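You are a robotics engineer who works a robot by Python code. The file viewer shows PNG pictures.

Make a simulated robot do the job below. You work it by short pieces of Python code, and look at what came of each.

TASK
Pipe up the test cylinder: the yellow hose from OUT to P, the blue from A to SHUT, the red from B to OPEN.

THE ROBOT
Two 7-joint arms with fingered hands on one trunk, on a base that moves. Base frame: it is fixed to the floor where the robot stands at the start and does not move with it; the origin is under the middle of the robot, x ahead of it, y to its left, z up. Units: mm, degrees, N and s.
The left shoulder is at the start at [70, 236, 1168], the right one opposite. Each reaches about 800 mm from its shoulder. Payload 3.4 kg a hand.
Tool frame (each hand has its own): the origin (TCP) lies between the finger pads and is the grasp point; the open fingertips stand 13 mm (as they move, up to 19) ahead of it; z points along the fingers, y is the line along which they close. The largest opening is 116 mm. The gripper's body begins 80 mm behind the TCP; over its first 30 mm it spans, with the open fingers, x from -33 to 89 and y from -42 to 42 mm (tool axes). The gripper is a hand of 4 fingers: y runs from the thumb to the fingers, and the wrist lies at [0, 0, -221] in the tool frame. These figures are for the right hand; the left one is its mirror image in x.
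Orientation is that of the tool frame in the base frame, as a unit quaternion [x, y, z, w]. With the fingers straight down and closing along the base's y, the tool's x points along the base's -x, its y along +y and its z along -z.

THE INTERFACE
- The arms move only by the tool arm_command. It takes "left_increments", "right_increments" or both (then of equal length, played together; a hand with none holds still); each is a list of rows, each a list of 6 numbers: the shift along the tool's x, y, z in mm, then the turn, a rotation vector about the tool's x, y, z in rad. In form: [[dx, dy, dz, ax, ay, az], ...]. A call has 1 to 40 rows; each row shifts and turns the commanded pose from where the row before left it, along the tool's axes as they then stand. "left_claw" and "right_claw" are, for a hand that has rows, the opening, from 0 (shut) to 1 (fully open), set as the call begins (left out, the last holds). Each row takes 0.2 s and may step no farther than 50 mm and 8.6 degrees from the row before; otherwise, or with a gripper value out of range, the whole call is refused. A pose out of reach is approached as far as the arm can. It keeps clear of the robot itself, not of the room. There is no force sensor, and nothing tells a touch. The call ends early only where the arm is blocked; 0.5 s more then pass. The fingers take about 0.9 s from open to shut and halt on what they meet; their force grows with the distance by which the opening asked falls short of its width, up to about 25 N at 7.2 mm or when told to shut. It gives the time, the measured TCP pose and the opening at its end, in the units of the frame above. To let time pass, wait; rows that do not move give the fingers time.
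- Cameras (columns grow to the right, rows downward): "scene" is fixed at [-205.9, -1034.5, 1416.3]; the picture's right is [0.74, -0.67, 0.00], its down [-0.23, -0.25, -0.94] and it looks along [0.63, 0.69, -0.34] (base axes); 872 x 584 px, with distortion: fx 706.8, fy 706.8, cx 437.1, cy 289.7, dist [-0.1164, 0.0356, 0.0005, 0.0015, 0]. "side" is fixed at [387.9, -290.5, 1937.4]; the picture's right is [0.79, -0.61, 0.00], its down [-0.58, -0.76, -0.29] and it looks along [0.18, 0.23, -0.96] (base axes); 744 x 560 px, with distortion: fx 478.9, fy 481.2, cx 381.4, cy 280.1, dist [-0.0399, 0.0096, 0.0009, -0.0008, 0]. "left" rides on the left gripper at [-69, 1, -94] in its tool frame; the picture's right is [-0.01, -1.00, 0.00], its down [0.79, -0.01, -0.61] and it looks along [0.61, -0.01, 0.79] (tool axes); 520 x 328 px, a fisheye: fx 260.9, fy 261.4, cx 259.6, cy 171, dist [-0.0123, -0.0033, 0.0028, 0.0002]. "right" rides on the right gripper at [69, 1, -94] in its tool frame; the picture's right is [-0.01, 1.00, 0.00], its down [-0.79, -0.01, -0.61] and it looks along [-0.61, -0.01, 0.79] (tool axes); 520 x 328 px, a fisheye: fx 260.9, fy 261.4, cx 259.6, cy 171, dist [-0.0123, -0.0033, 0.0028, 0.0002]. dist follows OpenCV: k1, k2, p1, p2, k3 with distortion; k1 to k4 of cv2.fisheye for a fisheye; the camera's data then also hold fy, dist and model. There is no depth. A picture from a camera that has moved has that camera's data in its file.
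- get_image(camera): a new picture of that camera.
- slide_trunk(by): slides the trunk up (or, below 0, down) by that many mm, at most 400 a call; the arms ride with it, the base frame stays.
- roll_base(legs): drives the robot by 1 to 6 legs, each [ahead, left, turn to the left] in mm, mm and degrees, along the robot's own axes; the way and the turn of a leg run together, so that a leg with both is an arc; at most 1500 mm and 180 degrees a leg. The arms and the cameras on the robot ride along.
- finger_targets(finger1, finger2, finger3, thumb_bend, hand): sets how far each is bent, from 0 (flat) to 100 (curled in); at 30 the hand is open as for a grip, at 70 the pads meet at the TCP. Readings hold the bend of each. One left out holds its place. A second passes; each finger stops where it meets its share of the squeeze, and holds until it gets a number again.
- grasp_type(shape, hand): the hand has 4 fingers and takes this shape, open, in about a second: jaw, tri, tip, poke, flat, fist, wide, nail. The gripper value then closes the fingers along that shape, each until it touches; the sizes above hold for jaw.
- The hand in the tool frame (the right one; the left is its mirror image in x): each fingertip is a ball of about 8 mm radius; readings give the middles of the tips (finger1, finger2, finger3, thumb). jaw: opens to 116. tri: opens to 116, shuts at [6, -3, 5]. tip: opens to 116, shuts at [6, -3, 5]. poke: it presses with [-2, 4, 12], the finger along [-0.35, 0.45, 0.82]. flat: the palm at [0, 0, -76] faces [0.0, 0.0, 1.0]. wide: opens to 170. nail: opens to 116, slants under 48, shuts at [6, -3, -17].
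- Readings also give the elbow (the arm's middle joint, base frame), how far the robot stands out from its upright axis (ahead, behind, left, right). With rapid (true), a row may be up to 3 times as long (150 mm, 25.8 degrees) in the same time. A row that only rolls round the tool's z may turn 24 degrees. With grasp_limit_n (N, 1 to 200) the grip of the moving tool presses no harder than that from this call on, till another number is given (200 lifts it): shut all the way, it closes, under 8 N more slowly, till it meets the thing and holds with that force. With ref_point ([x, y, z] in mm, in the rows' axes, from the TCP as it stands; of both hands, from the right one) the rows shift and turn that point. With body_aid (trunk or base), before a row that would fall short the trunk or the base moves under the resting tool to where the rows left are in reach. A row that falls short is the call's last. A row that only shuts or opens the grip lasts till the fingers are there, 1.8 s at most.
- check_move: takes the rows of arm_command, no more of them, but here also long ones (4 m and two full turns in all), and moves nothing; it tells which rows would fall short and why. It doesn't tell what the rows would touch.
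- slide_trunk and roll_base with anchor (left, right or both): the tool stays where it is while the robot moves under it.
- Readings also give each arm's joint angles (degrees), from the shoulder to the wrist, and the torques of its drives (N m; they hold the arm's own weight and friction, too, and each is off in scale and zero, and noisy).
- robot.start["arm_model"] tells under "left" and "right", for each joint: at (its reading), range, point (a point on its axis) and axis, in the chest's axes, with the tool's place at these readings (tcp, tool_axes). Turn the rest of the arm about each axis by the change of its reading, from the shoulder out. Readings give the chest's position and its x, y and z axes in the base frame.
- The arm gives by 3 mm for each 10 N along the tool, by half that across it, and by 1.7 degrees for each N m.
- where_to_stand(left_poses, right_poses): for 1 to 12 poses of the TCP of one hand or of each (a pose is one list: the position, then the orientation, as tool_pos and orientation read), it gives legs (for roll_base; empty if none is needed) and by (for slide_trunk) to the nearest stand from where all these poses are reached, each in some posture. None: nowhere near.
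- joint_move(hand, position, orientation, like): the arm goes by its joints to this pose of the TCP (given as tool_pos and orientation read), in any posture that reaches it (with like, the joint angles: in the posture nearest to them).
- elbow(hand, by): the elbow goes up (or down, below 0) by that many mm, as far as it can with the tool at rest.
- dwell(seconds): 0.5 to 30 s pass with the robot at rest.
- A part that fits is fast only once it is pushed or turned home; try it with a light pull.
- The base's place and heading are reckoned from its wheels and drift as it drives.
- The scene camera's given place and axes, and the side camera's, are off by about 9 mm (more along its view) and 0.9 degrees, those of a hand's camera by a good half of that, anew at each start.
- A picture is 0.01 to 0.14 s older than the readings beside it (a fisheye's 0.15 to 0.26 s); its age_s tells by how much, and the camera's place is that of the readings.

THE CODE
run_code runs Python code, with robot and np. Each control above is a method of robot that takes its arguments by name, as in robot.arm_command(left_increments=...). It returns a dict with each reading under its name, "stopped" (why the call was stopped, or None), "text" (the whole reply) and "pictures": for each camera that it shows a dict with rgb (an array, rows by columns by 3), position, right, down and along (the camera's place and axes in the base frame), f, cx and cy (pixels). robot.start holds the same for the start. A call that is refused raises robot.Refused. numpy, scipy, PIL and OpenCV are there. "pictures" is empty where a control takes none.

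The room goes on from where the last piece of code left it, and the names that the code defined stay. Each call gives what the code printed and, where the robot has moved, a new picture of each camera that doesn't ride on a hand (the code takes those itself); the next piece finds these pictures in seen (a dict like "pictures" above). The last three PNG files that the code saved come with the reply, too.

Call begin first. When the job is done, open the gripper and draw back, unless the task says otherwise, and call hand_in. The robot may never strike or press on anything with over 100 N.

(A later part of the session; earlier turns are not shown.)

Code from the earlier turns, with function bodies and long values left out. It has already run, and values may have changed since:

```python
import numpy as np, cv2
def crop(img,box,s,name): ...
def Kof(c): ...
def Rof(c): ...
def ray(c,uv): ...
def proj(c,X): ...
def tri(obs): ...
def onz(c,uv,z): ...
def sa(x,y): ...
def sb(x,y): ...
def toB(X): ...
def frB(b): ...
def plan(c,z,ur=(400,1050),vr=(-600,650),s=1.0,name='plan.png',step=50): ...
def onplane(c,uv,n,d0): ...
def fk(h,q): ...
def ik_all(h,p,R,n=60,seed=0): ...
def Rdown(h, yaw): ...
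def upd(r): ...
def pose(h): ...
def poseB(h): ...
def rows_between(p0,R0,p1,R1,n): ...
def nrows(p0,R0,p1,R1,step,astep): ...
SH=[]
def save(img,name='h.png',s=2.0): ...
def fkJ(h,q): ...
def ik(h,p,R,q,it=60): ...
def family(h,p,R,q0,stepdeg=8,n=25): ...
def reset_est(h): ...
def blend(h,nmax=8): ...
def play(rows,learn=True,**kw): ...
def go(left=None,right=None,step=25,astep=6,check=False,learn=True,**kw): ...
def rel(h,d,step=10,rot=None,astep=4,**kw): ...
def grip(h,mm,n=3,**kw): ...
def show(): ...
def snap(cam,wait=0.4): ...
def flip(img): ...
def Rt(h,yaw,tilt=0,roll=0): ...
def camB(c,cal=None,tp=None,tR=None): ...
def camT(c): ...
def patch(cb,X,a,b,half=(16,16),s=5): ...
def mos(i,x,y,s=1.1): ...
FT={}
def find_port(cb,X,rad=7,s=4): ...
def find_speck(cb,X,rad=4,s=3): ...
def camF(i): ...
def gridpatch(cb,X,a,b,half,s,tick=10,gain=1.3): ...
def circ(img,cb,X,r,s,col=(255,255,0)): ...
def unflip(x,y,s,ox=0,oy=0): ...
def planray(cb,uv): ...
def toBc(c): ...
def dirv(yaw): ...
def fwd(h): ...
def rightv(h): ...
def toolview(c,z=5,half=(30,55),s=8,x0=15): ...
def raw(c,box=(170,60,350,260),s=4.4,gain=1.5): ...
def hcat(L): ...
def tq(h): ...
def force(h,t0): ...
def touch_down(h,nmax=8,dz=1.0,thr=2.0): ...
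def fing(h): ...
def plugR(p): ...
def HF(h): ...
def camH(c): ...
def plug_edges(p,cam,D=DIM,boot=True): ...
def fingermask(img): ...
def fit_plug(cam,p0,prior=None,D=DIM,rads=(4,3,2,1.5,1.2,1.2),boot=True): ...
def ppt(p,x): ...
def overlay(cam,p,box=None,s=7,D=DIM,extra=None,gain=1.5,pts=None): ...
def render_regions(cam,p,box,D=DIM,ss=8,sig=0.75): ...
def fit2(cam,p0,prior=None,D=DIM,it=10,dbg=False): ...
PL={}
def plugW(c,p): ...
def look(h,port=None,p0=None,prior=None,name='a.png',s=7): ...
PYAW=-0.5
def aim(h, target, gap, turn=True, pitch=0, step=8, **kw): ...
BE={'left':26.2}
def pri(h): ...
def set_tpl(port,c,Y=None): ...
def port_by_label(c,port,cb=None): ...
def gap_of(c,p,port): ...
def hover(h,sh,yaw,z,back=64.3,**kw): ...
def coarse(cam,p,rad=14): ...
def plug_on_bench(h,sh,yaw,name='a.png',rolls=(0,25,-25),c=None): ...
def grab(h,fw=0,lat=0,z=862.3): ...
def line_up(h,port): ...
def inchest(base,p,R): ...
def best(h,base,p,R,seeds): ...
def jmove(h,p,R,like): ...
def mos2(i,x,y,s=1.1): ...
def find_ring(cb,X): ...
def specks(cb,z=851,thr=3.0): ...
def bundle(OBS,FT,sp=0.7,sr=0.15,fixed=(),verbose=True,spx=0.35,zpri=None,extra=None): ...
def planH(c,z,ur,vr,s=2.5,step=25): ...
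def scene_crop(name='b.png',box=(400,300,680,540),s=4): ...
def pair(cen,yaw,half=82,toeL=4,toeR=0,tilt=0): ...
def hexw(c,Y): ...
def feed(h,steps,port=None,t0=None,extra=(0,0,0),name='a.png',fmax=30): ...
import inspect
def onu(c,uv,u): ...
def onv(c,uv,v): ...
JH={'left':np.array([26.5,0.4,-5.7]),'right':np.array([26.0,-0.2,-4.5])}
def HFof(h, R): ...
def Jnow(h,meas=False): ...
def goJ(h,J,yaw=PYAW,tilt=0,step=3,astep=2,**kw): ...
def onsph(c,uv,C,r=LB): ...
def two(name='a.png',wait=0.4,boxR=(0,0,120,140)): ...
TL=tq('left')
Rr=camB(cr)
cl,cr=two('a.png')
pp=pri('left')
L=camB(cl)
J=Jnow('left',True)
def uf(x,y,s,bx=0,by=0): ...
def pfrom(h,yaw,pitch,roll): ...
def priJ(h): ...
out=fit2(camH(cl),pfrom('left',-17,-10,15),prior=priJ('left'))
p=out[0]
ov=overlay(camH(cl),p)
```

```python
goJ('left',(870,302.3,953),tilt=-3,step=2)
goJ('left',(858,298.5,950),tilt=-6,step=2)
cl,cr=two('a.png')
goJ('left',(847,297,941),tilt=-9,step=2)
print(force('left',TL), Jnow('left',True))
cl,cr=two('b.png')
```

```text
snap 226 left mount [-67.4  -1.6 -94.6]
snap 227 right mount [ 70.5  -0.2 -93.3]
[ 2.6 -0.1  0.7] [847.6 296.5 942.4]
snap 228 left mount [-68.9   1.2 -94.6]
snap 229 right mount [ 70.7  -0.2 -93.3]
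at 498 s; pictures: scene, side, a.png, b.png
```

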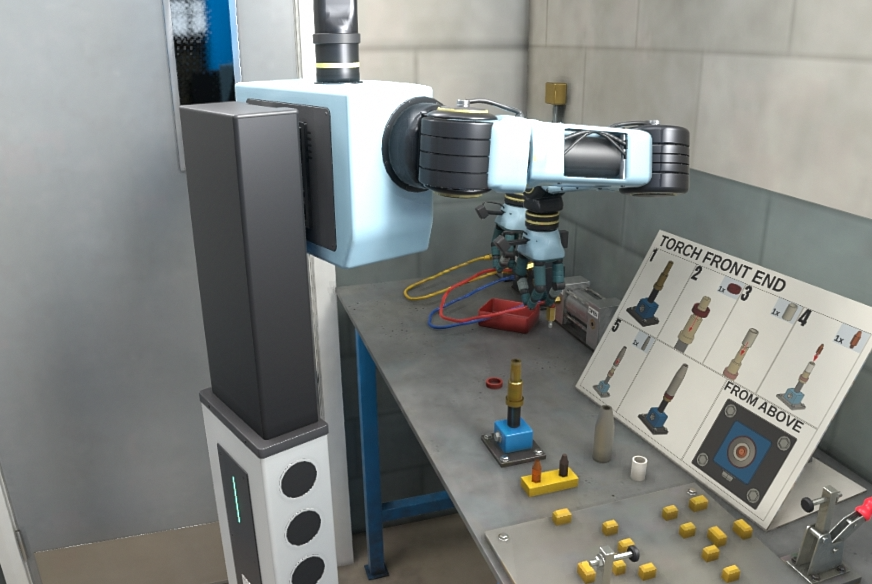

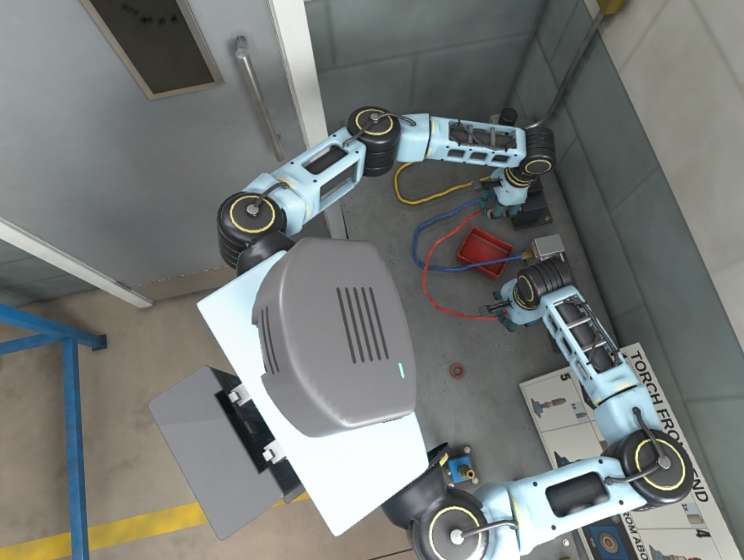

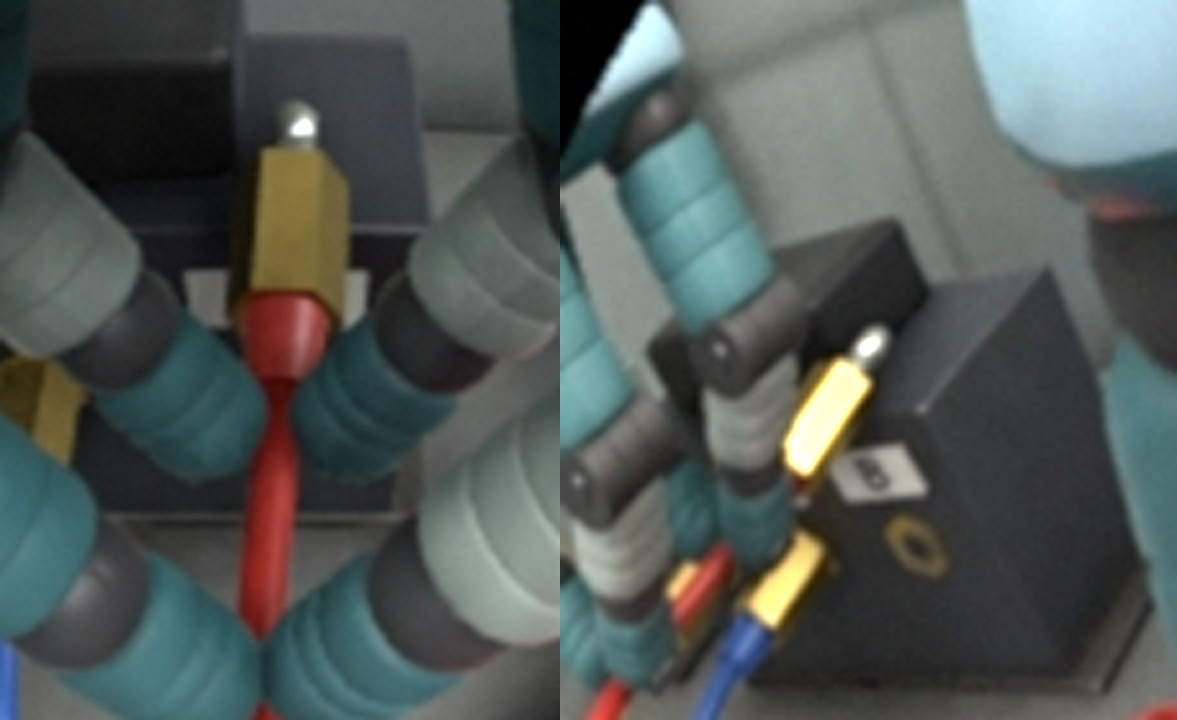

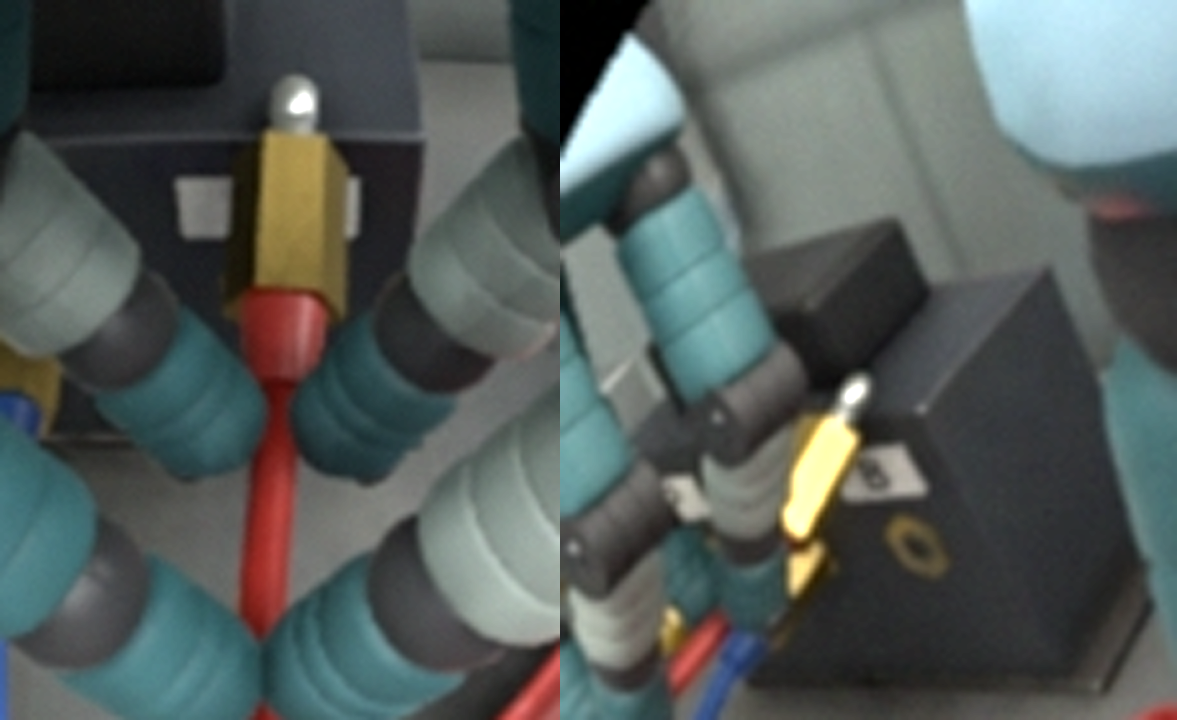

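```python
LP={'left':pfrom('left',-2,20,0),'right':pfrom('right',0,0,0)}
def meas(h,c,verbose=True):
    best_=None
    for r0 in (LP[h][5],LP[h][5]+30):
        p0=LP[h].copy(); p0[5]=r0
        p,inf=fit2(camH(c),p0,prior=priJ(h))
        if best_ is None or inf['rms']<best_[1]['rms']: best_=(p,inf)
    p,inf=best_; p[5]=(p[5]+30)%60-30; LP[h]=p
    shw,d,yw,pt=plugW(c,p); T=shw+12.5*d; Jw=shw-38.3*d
    if verbose: print('  fit',p,'J in hand',ppt(p,-38.3),'rms %.2f'%inf['rms'],'| J',Jw,'ball',T,'yaw %.1f pitch %.1f'%(yw,pt))
    return p,T,Jw,yw,pt
p,T,Jw,yw,pt=meas('left',cl)
L=camB(cl)
for xy in ((177,180),(360,180),(181,238),(358,238),(420,138),(150,136)):
    print(xy,onu(L,uf(*xy,4,190,30),890.3))
print('ball by ray',onsph(L,uf(294,99,4,190,30),Jnow('left',True)))
save(overlay(camH(cl),p),'a.png',1)
```

```text
fit [61.9 -1.4  6.9 -1.7 21.2  2.4] J in hand [26.2 -0.4 -6.9] rms 0.39 | J [846.5 296.2 939.8] ball [896.2 294.4 950.5] yaw -2.1 pitch 12.2
(177, 180) [890.3 313.4 938.2]
(360, 180) [890.3 283.4 938.2]
(181, 238) [890.3 313.7 924.2]
(358, 238) [890.3 282.9 924.3]
(420, 138) [890.3 274.4 947.8]
(150, 136) [890.3 317.  947.9]
ball by ray [array([842.7, 295. , 992.9]), array([897.9, 294.2, 949.2])]
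at 498 s; pictures: a.png
```

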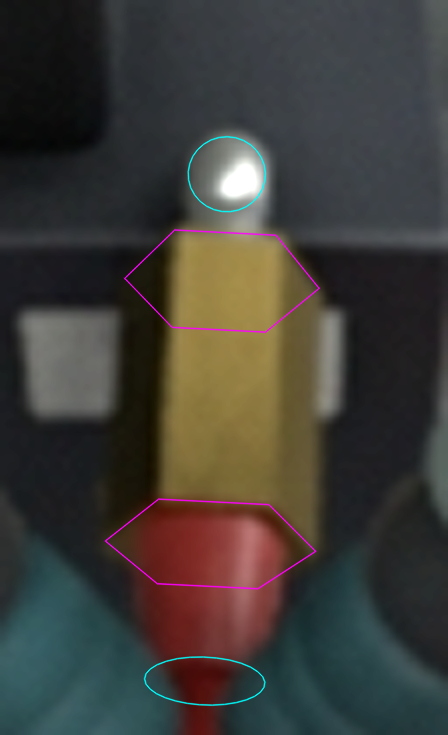

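```python
def step(h,J,tilt=-10,name='a.png',stp=2,yaw=PYAW,T0_=None,box=(205,30,315,170)):
    goJ(h,J,tilt=tilt,step=stp,yaw=yaw)
    F=force(h,T0_ if T0_ is not None else TL)
    c=snap(h,0.3); p,T,Jw,yw,pt=meas(h,c)
    print('  cmdJ',np.array(J),'F',F)
    return c,p,T,Jw
cs=[]
for J in ((843,295,934),(840.7,293.5,928),(840.7,293.2,922)):
    c,p,T,Jw=step('left',J); cs.append(c)
cr=snap('right',0)
save(hcat([raw(c,(215,20,305,150),5,1.6) for c in cs[1:]]+[raw(cr,(20,50,100,130),8.125,1.8)]),'a.png',1)
```

```text
snap 230 left mount [-68.2  -0.2 -93.9]
  fit [59.4 -1.2 12.4 -1.4 29.6  2.7] J in hand [26.1 -0.4 -6.6] rms 0.34 | J [842.4 294.3 933.2] ball [890.3 292.8 950.3] yaw -1.8 pitch 19.6
  cmdJ [843 295 934] F [ 1.9 -0.1  1. ]
snap 231 left mount [-68.    2.1 -95.2]
  fit [60.6 -1.9  9.8 -2.6 25.9  0. ] J in hand [26.2 -0.4 -7. ] rms 0.30 | J [840.1 292.7 926.8] ball [888.9 290.2 940.7] yaw -2.9 pitch 15.9
  cmdJ [840.7 293.5 928. ] F [1.  0.1 0.5]
snap 232 left mount [-68.8  -1.1 -94.6]
  fit [57.9 -2.  12.1 -1.9 34.3 -0.4] J in hand [26.2 -1.  -9.4] rms 0.61 | J [839.8 291.8 918.4] ball [886.1 290.  939.2] yaw -2.2 pitch 24.3
  cmdJ [840.7 293.2 922. ] F [0.5 0.6 1.2]
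snap 233 right mount [ 70.5  -0.2 -93.2]
at 502 s; pictures: scene, side, a.png
```

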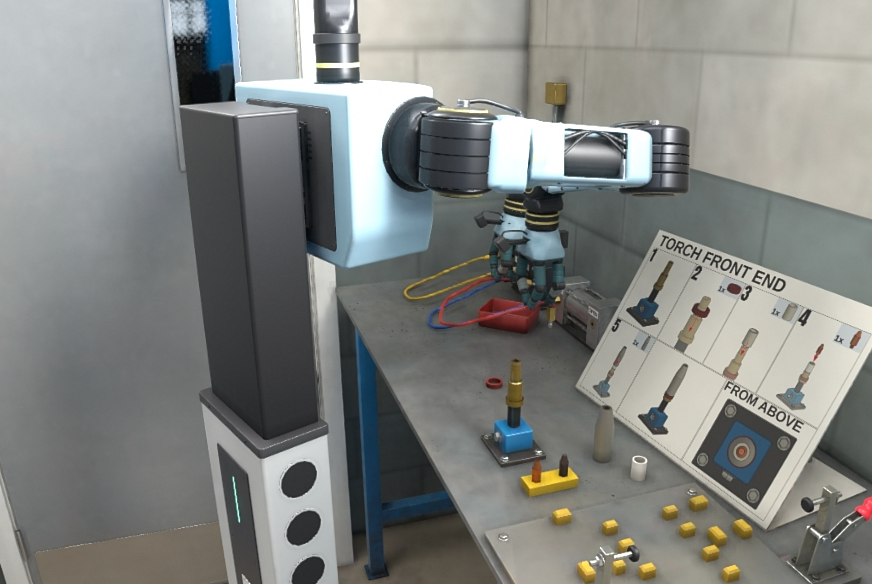

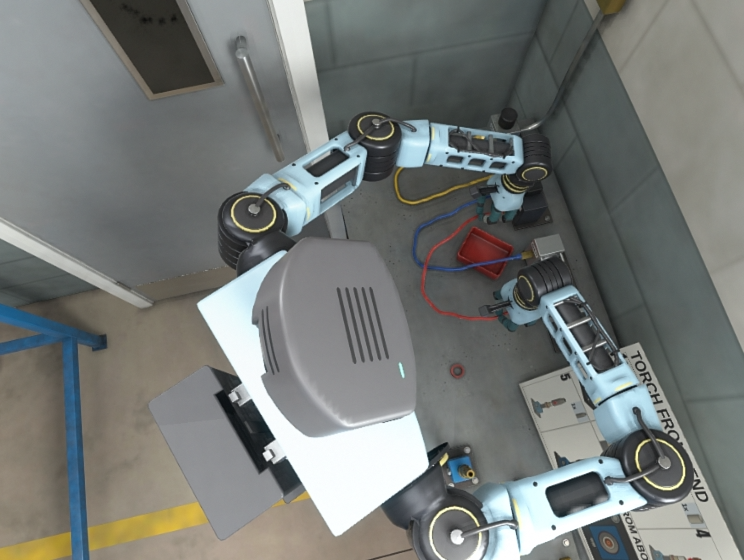

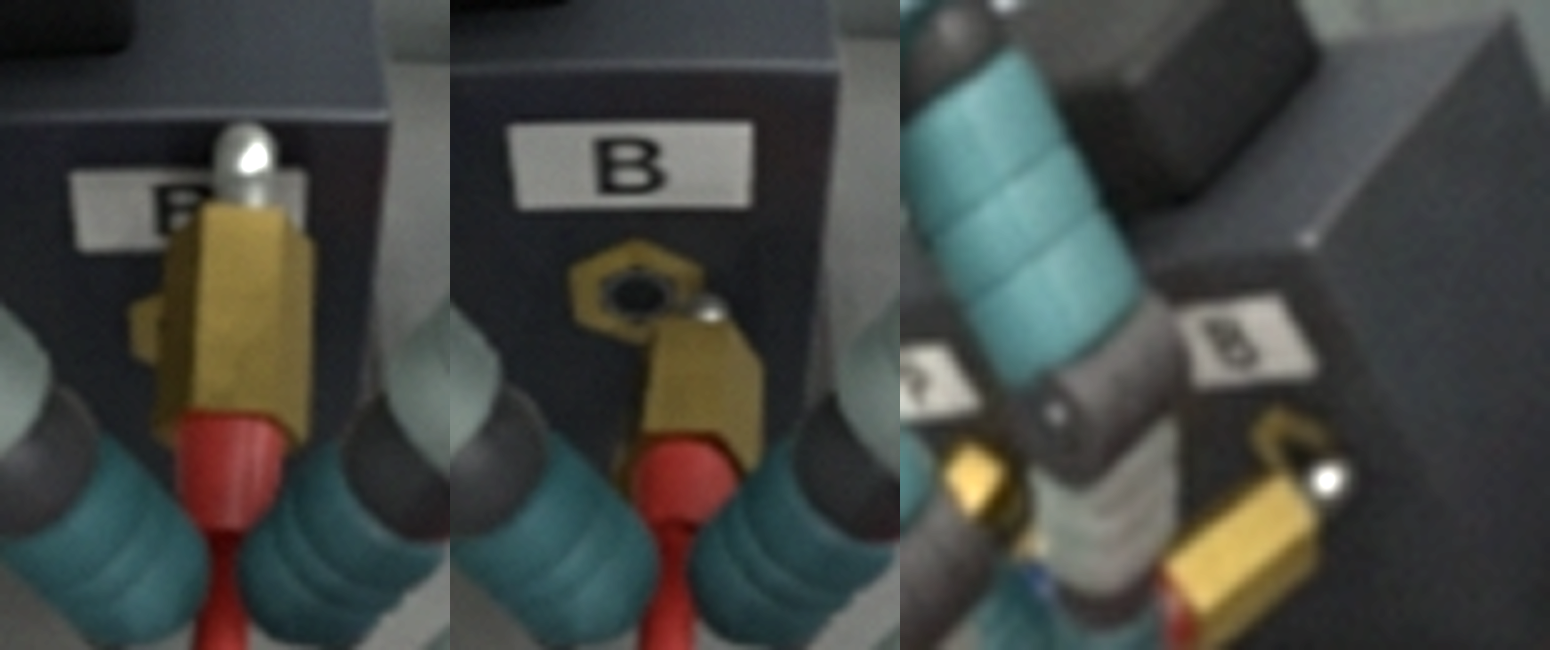

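```python
c=snap('left',0.5); cr=snap('right',0)
LP['left']=pfrom('left',-6,-8,0)
p,T,Jw,yw,pt=meas('left',c)
print(find_port(camB(c),FT['B'],6))
print(force('left',TL),Jnow('left',True))
save(hcat([raw(c,(215,40,305,150),6,1.6),raw(cr,(20,50,100,130),8.25,1.8),overlay(camH(c),p)]),'a.png',1)
```

```text
snap 234 left mount [-68.8  -1.1 -94.6]
snap 235 right mount [ 70.5  -0.2 -93.2]
  fit [ 64.1  -3.1 -12.9  -3.8  -6.2  -8.2] J in hand [26.1 -0.6 -8.7] rms 0.33 | J [839.8 292.2 919.1] ball [888.4 288.5 904.9] yaw -4.4 pitch -16.2
(array([266.7, 248.1]), np.float32(0.910828), array([890.6, 297.8, 907.6]))
[0.5 0.6 1.2] [841.7 292.7 921.8]
at 502 s; pictures: a.png
```

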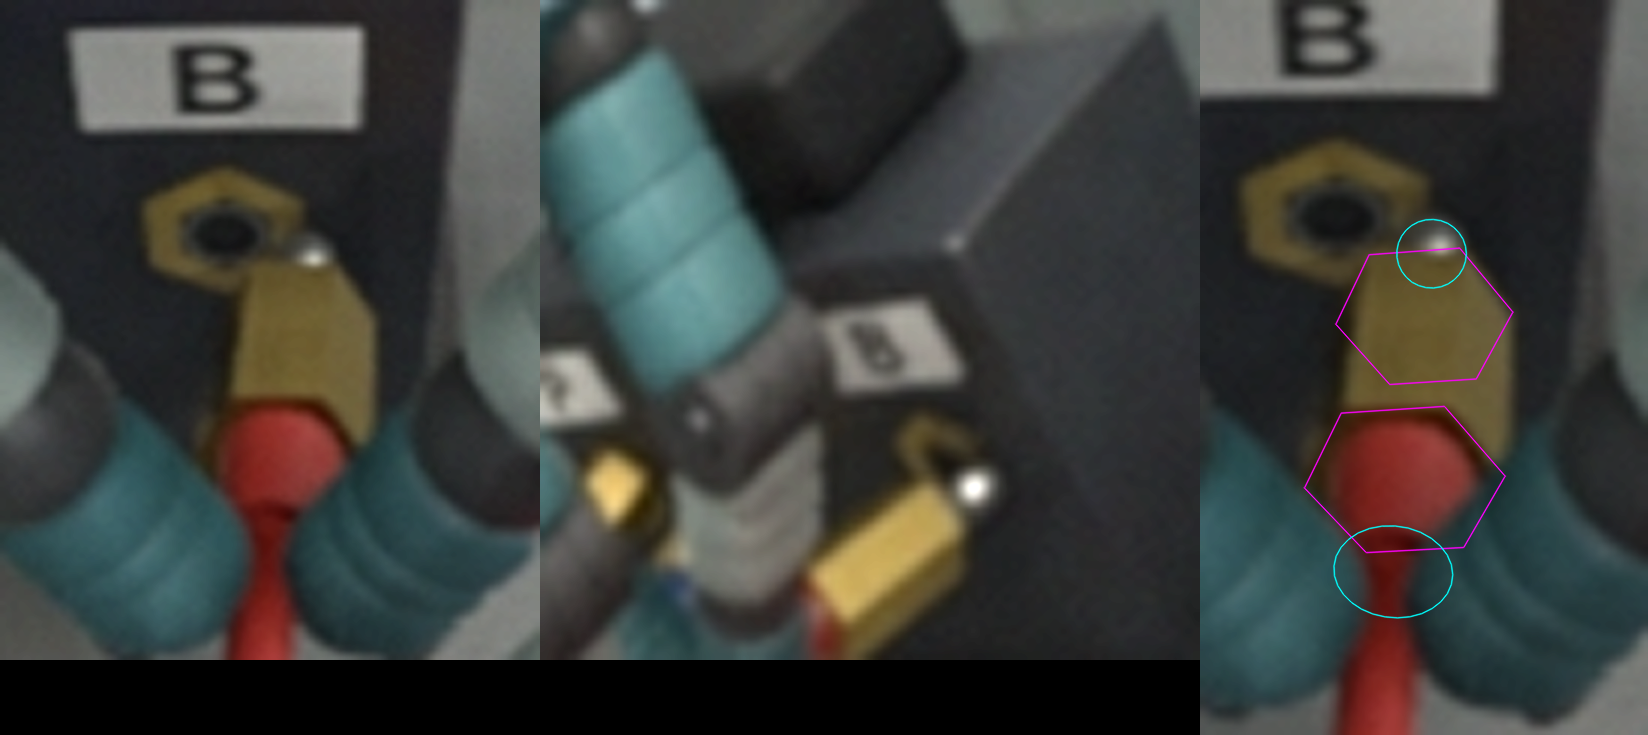

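```python
c,p,T,Jw=step('left',(836.7,293.2,922))
cr=snap('right',0)
save(hcat([raw(c,(215,40,305,150),6,1.6),raw(cr,(20,50,100,130),8.25,1.8)]),'a.png',1)
```

```text
snap 236 left mount [-69.7   0.5 -95.1]
  fit [ 64.2  -2.2 -13.   -3.   -6.4  -5.3] J in hand [26.1 -0.2 -8.7] rms 0.33 | J [835.8 292.6 919.1] ball [884.5 289.6 904.7] yaw -3.6 pitch -16.4
  cmdJ [836.7 293.2 922. ] F [ 2.  -0.  -0.4]
snap 237 right mount [ 70.5  -0.2 -93.2]
at 504 s; pictures: scene, side, a.png
```

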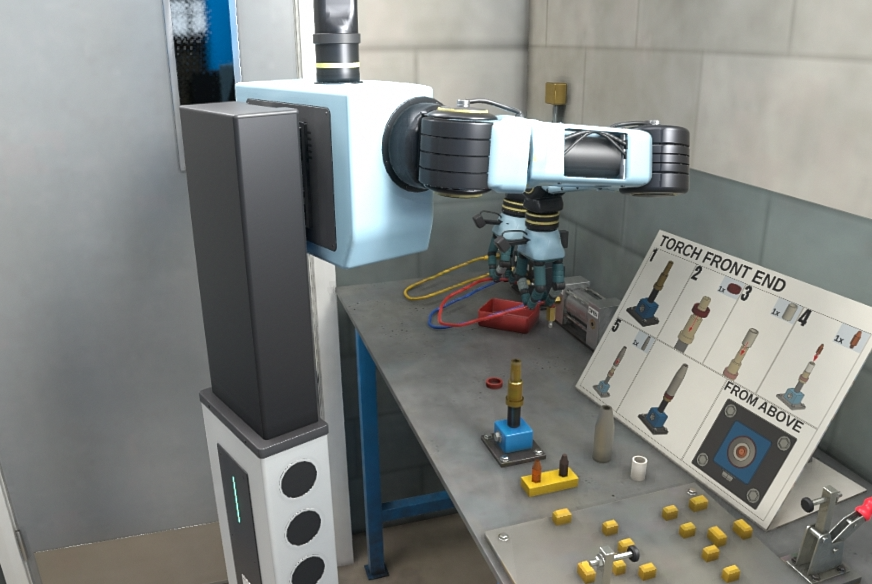

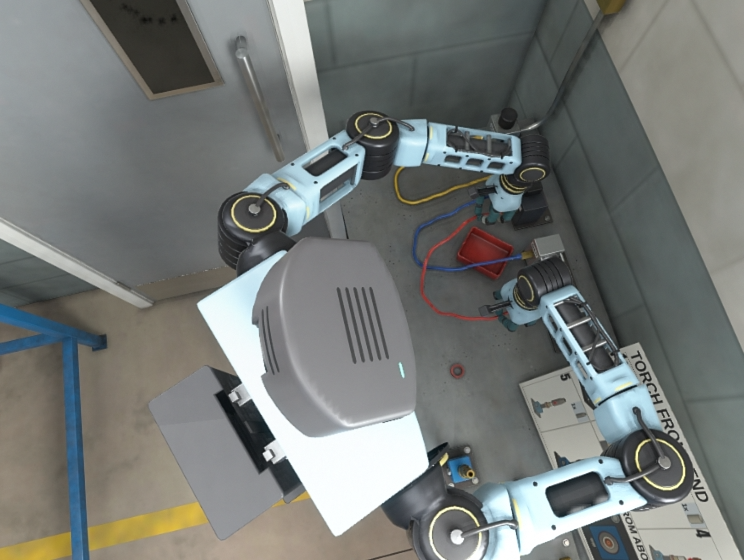

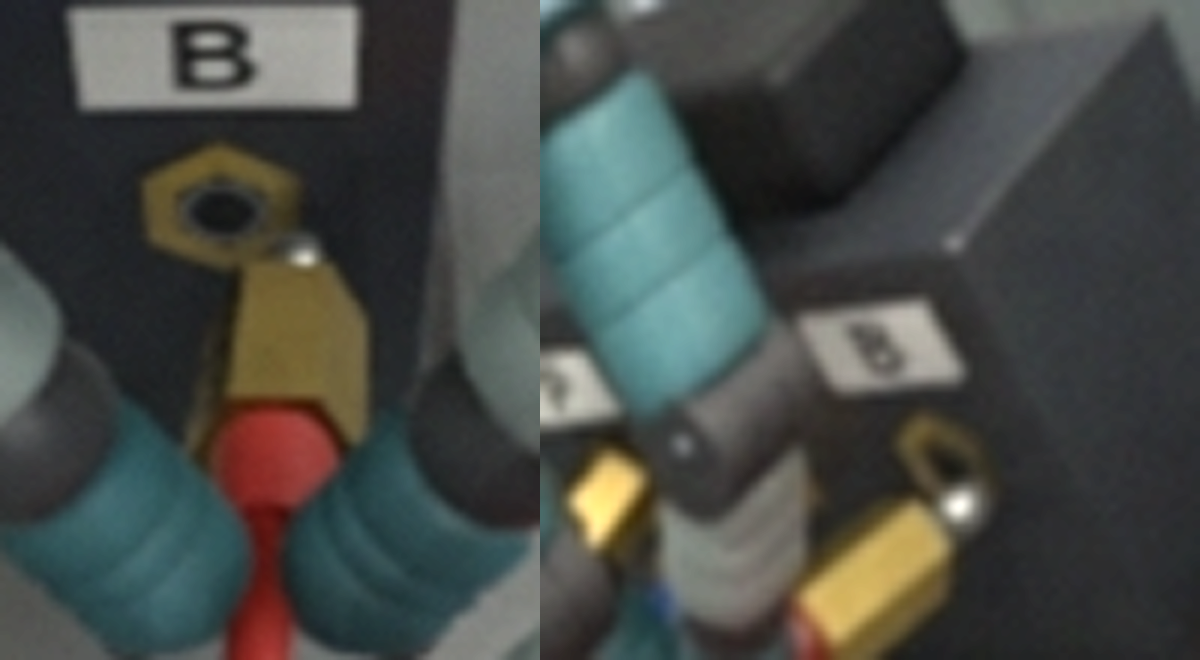

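```python
JH['left']=np.array([26.1,-0.2,-8.2])
goJ('left',(828,296,914),tilt=-2,step=2,yaw=1)
c,p,T,Jw=step('left',(826,297.8,908),tilt=6.5,yaw=2)
PL['left']=p.copy(); BE['left']=26.1
print(find_port(camB(c),FT['B'],6))
save(hcat([raw(c,(205,40,315,170),5,1.6),overlay(camH(c),p)]),'a.png',1)
show()
```

```text
snap 238 left mount [-69.3   1.6 -94.7]
  fit [ 64.   -1.6 -12.8  -2.6  -6.1  -6.8] J in hand [25.9  0.1 -8.7] rms 0.35 | J [825.9 298.1 907.5] ball [876.6 297.6 907.9] yaw -0.6 pitch 0.4
  cmdJ [826.  297.8 908. ] F [ 2.9 -0.4  0.1]
(array([258. , 253.8]), np.float32(0.7841199), array([890.6, 299.7, 909. ]))
left est [799.1 297.1 913.2] meas-est [-0.1 -0.1  0.4] x [0.993, 0.036, 0.11] z [0.11, 0.002, -0.994] op 0.2 elb [ 492.5  404.7 1194.1] q [65.1, 36.6, -82.5, 85.1, 67.5, -75.1, -60.2]
right est [779.9  54.4 964.8] meas-est [ 0.8 -0.1  1.2] x [-0.996, -0.091, 0.004] z [-0.004, 0.001, -1.0] op 0.0 elb [ 790.8 -241.6 1265.9] q [85.8, 27.3, -103.1, 102.6, 82.9, -76.0, 2.9]
chest [ 368.5  -47.3 1289.4] t 507.5
at 507 s; pictures: scene, side, a.png
```

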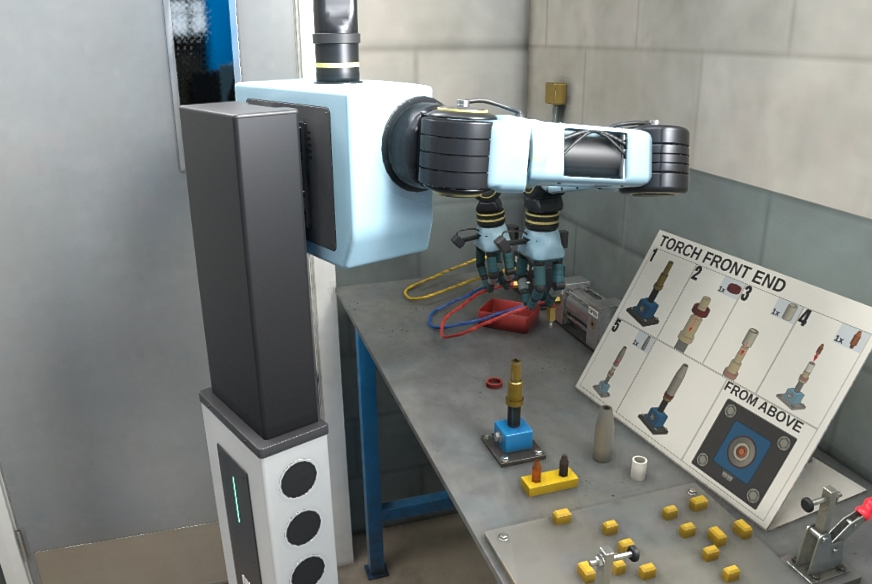

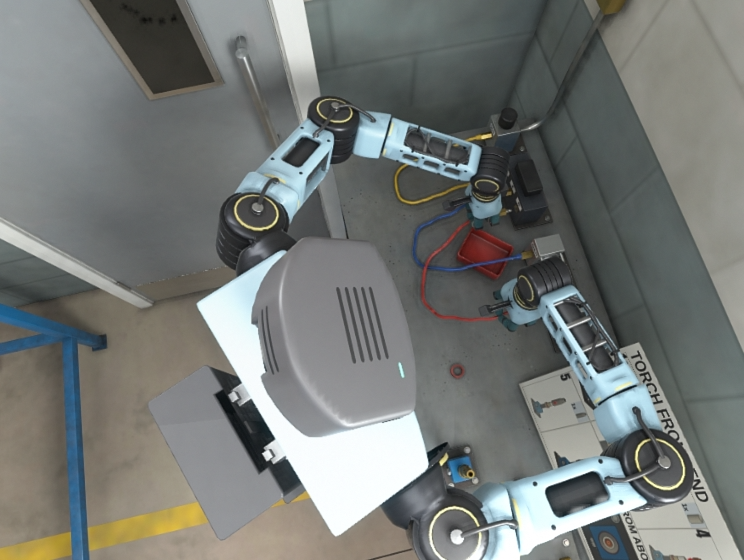

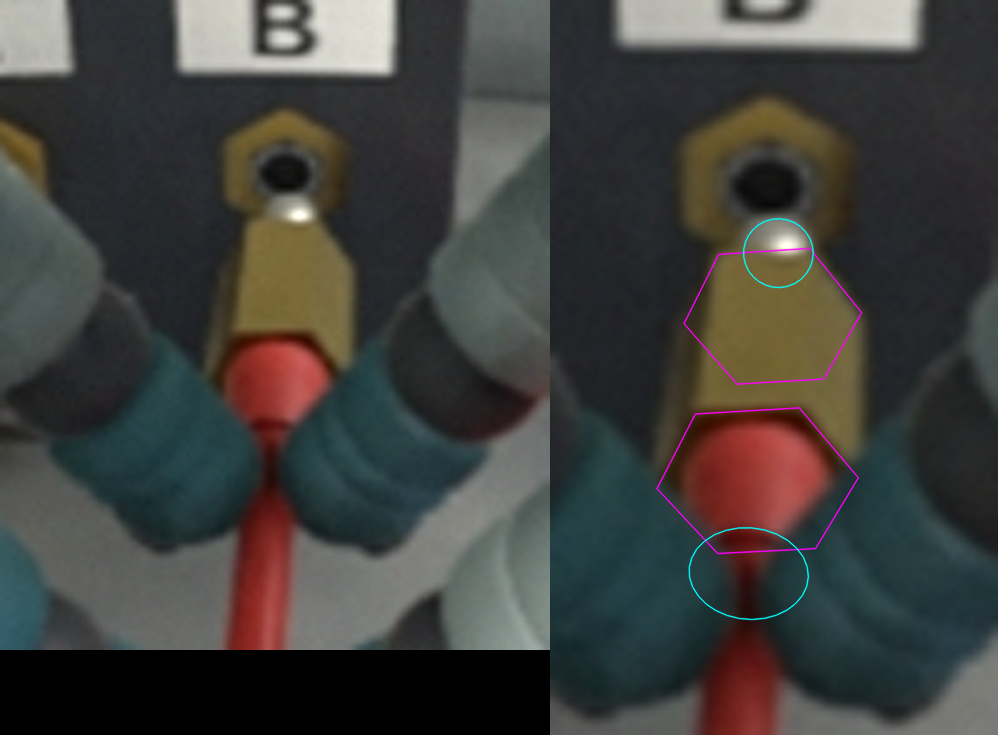

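```python
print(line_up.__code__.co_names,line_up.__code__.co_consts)
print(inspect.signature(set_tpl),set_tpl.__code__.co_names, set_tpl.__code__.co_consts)
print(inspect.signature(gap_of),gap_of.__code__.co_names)
rel('left',(0,1.9,0.8),step=2,learn=False)
r=look('left','B',prior=pri('left'))
```

```text
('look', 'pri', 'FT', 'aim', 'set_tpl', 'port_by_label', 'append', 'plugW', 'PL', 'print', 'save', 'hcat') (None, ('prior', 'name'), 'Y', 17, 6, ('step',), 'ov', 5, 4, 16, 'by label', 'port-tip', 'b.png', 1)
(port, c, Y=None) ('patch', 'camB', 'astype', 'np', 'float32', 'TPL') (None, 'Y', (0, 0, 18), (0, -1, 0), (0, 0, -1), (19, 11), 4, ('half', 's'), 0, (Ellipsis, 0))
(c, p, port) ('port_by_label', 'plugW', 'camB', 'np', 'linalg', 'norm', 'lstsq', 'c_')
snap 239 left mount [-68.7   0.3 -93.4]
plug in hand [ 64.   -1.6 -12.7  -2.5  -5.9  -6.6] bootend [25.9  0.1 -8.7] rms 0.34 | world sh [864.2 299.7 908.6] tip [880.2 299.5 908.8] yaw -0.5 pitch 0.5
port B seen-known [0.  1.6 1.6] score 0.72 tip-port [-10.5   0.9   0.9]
at 508 s; pictures: scene, side, a.png
```

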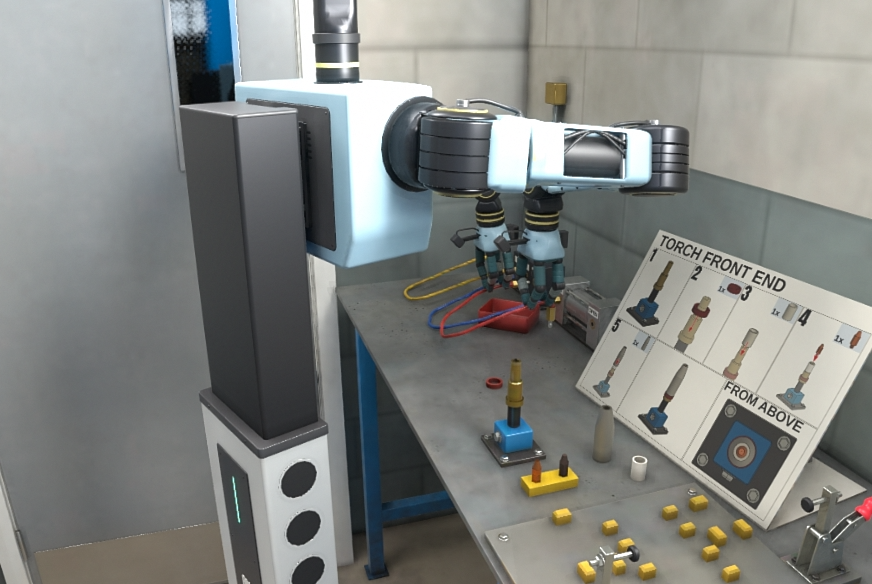

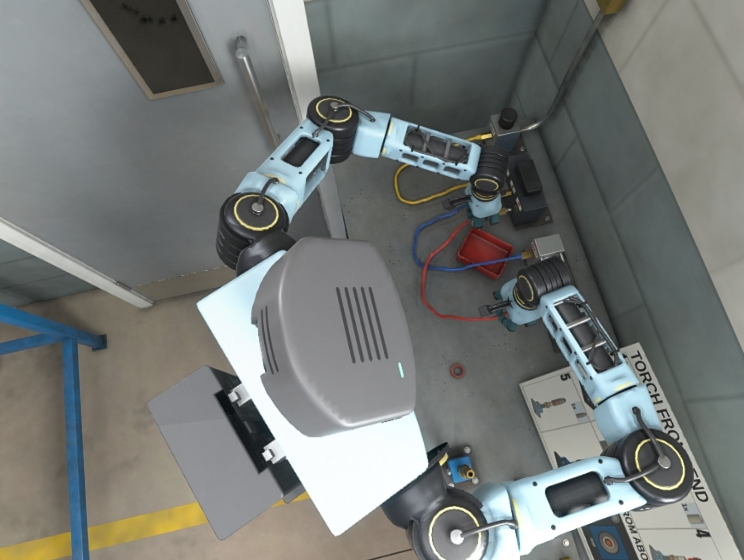

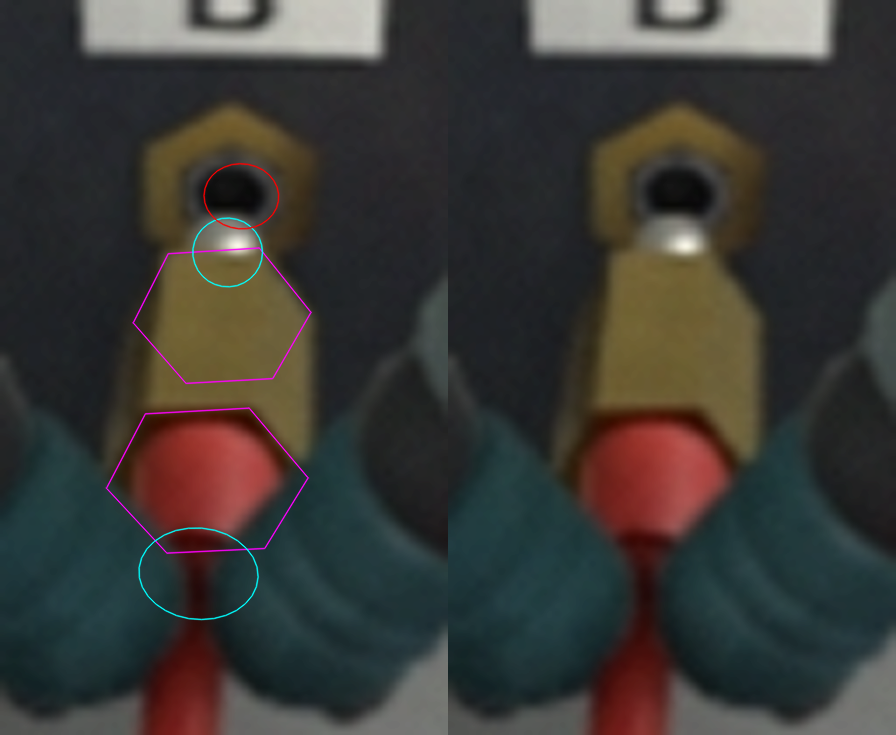

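```python
FT['B']=np.array([890.6,299.7,908.8])
set_tpl('B',SH[-1],FT['B'])
T0=feed('left',[4,4,3,3,3],'B',extra=(0,0.2,-0.5),fmax=14)
```

```text
snap 240 left mount [-68.9   0.2 -95. ]
  cmd [803.1 299.1 913.5] m-c [ 0.  -0.8  0.1] plug [ 64.   -1.6 -12.7  -2.6  -5.9  -6.7] yw -0.6 pt 0.6 F [0. 0. 0.] gap 23.8 [ 0.  -1.2  0.2] 1.00 op 0.2
snap 241 left mount [-67.8   0.1 -94.8]
  cmd [807.1 299.1 913.5] m-c [-1.  -1.6 -0.5] plug [ 64.   -1.7 -12.9  -2.8  -6.3  -7.7] yw -0.8 pt 0.2 F [ 0.  -0.2 -0.3] gap 20.5 [ 0.  -0.4  0.3] 1.00 op 0.2
snap 242 left mount [-67.3   0.4 -93.2]
  cmd [810.1 299.1 913.5] m-c [-0.7 -1.   1.1] plug [ 63.9  -1.8 -12.9  -2.6  -6.3  -9. ] yw -0.6 pt 0.2 F [ 1.1 -0.3 -1. ] gap 16.5 [ 0.  -0.8 -0.3] 1.00 op 0.2
snap 243 left mount [-69.   -0.  -95.3]
  cmd [813.1 299.  913.5] m-c [ 0.2 -1.4 -0.5] plug [ 63.9  -1.9 -13.2  -3.   -6.8  -9.4] yw -1.0 pt -0.3 F [-0.6 -0.3  0.1] gap 13.4 [ 0.  -0.3 -0.6] 1.00 op 0.2
snap 244 left mount [-67.2   1.9 -94.4]
  cmd [816.1 299.  913.5] m-c [-1.4 -0.5 -0.6] plug [ 63.9  -2.6 -13.9  -4.   -7.7 -10.4] yw -1.9 pt -1.2 F [-0.8 -0.4 -1.2] gap 14.5 [ 0.  -0.9  0.8] 0.99 op 0.2
at 513 s; pictures: scene, side, a.png
```

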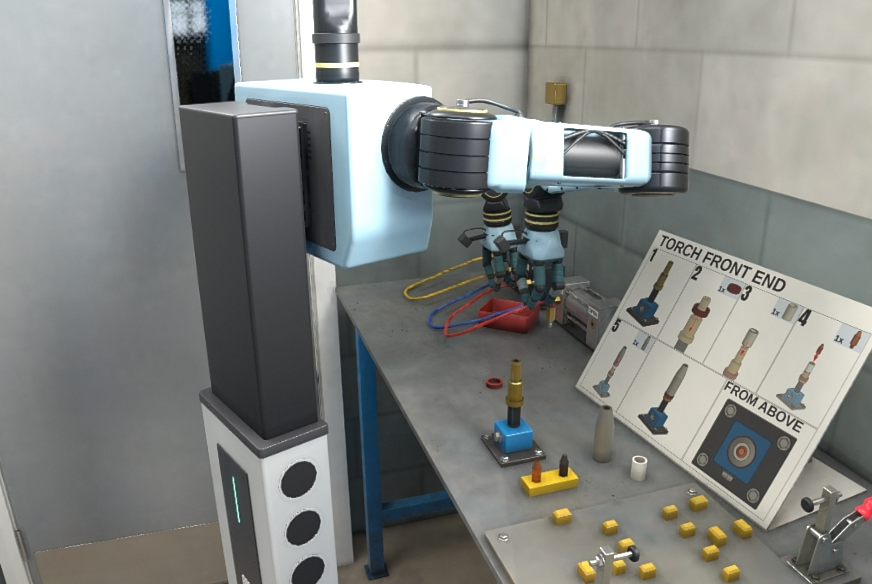

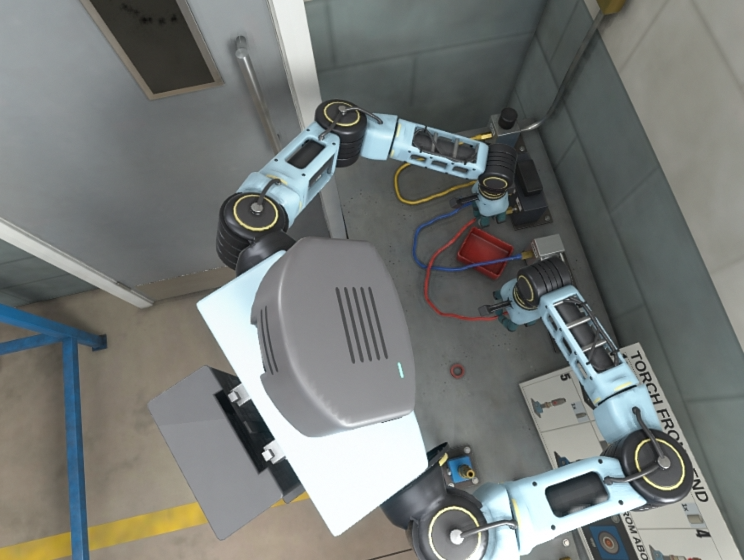

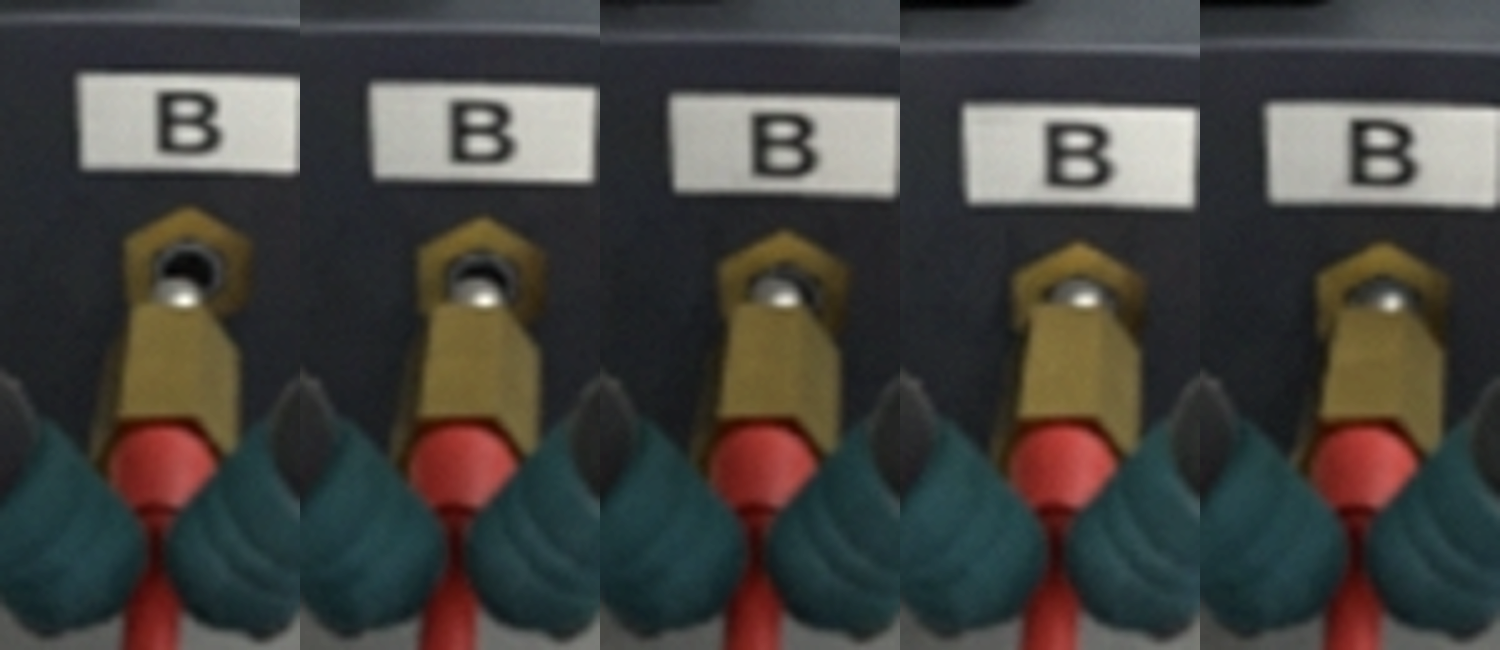

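```python
T0=feed('left',[3,3,3,2,2,2,2],'B',T0,extra=(0,-0.7,-0.6),fmax=24)
```

```text
snap 245 left mount [-68.    0.2 -94.8]
  cmd [819.1 298.3 912.9] m-c [-1.9 -1.2 -1.6] plug [ 63.8  -1.9 -14.2  -3.1  -8.  -10.7] yw -1.1 pt -1.5 F [-4.9 -0.5  1.7] gap 12.8 [ 0.  -0.5  0.7] 0.99 op 0.2
snap 246 left mount [-68.2   0.7 -94.5]
  cmd [822.1 298.3 912.9] m-c [-0.8 -1.4 -0.2] plug [ 64.   -1.4 -13.2  -2.3  -6.3  -9.1] yw -0.3 pt 0.2 F [-4.5 -0.7 -0.3] gap 7.4 [ 0.  -0.1  0.6] 0.99 op 0.2
snap 247 left mount [-69.9   0.2 -93.8]
  cmd [825.1 298.2 912.9] m-c [-2.5 -0.9  0. ] plug [ 64.   -1.6 -13.4  -2.7  -6.   -9.7] yw -0.7 pt 0.5 F [-7.7 -0.3 -0.3] gap 6.6 [ 0.  -0.3  1.9] 0.99 op 0.2
snap 248 left mount [-69.1   2.3 -94.3]
  cmd [827.1 298.2 912.9] m-c [-5.   0.4 -1.4] plug [ 64.   -2.1 -13.1  -3.5  -5.2 -10.5] yw -1.4 pt 1.3 F [-9.1 -0.1 -1.2] gap 5.6 [ 0.  -0.9  2.8] 0.98 op 0.2
snap 249 left mount [-68.4   0.9 -93.8]
  cmd [829.1 298.2 912.9] m-c [-5.1 -0.5 -1. ] plug [ 64.   -2.5 -14.   -4.1  -6.3 -11.7] yw -2.0 pt 0.2 F [-12.9  -0.2  -0.9] gap 5.5 [ 0.  -1.3  3. ] 0.98 op 0.2
snap 250 left mount [-68.3   1.2 -94.3]
  cmd [831.1 298.2 912.9] m-c [-6.   0.6 -0.2] plug [ 64.   -2.8 -13.8  -4.5  -5.5 -12. ] yw -2.4 pt 0.9 F [-16.3  -0.2  -0.1] gap 4.5 [ 0.  -1.8  3.9] 0.97 op 0.2
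snap 251 left mount [-68.6  -0.4 -94.3]
  cmd [833.1 298.2 912.9] m-c [-4.  -0.9 -0.4] plug [ 63.9  -2.2 -14.1  -4.   -6.4 -11.6] yw -2.0 pt 0.1 F [-10.5  -0.   -2.3] gap 1.3 [ 0.  -0.8  2.9] 0.98 op 0.2
at 518 s; pictures: scene, side, a.png
```

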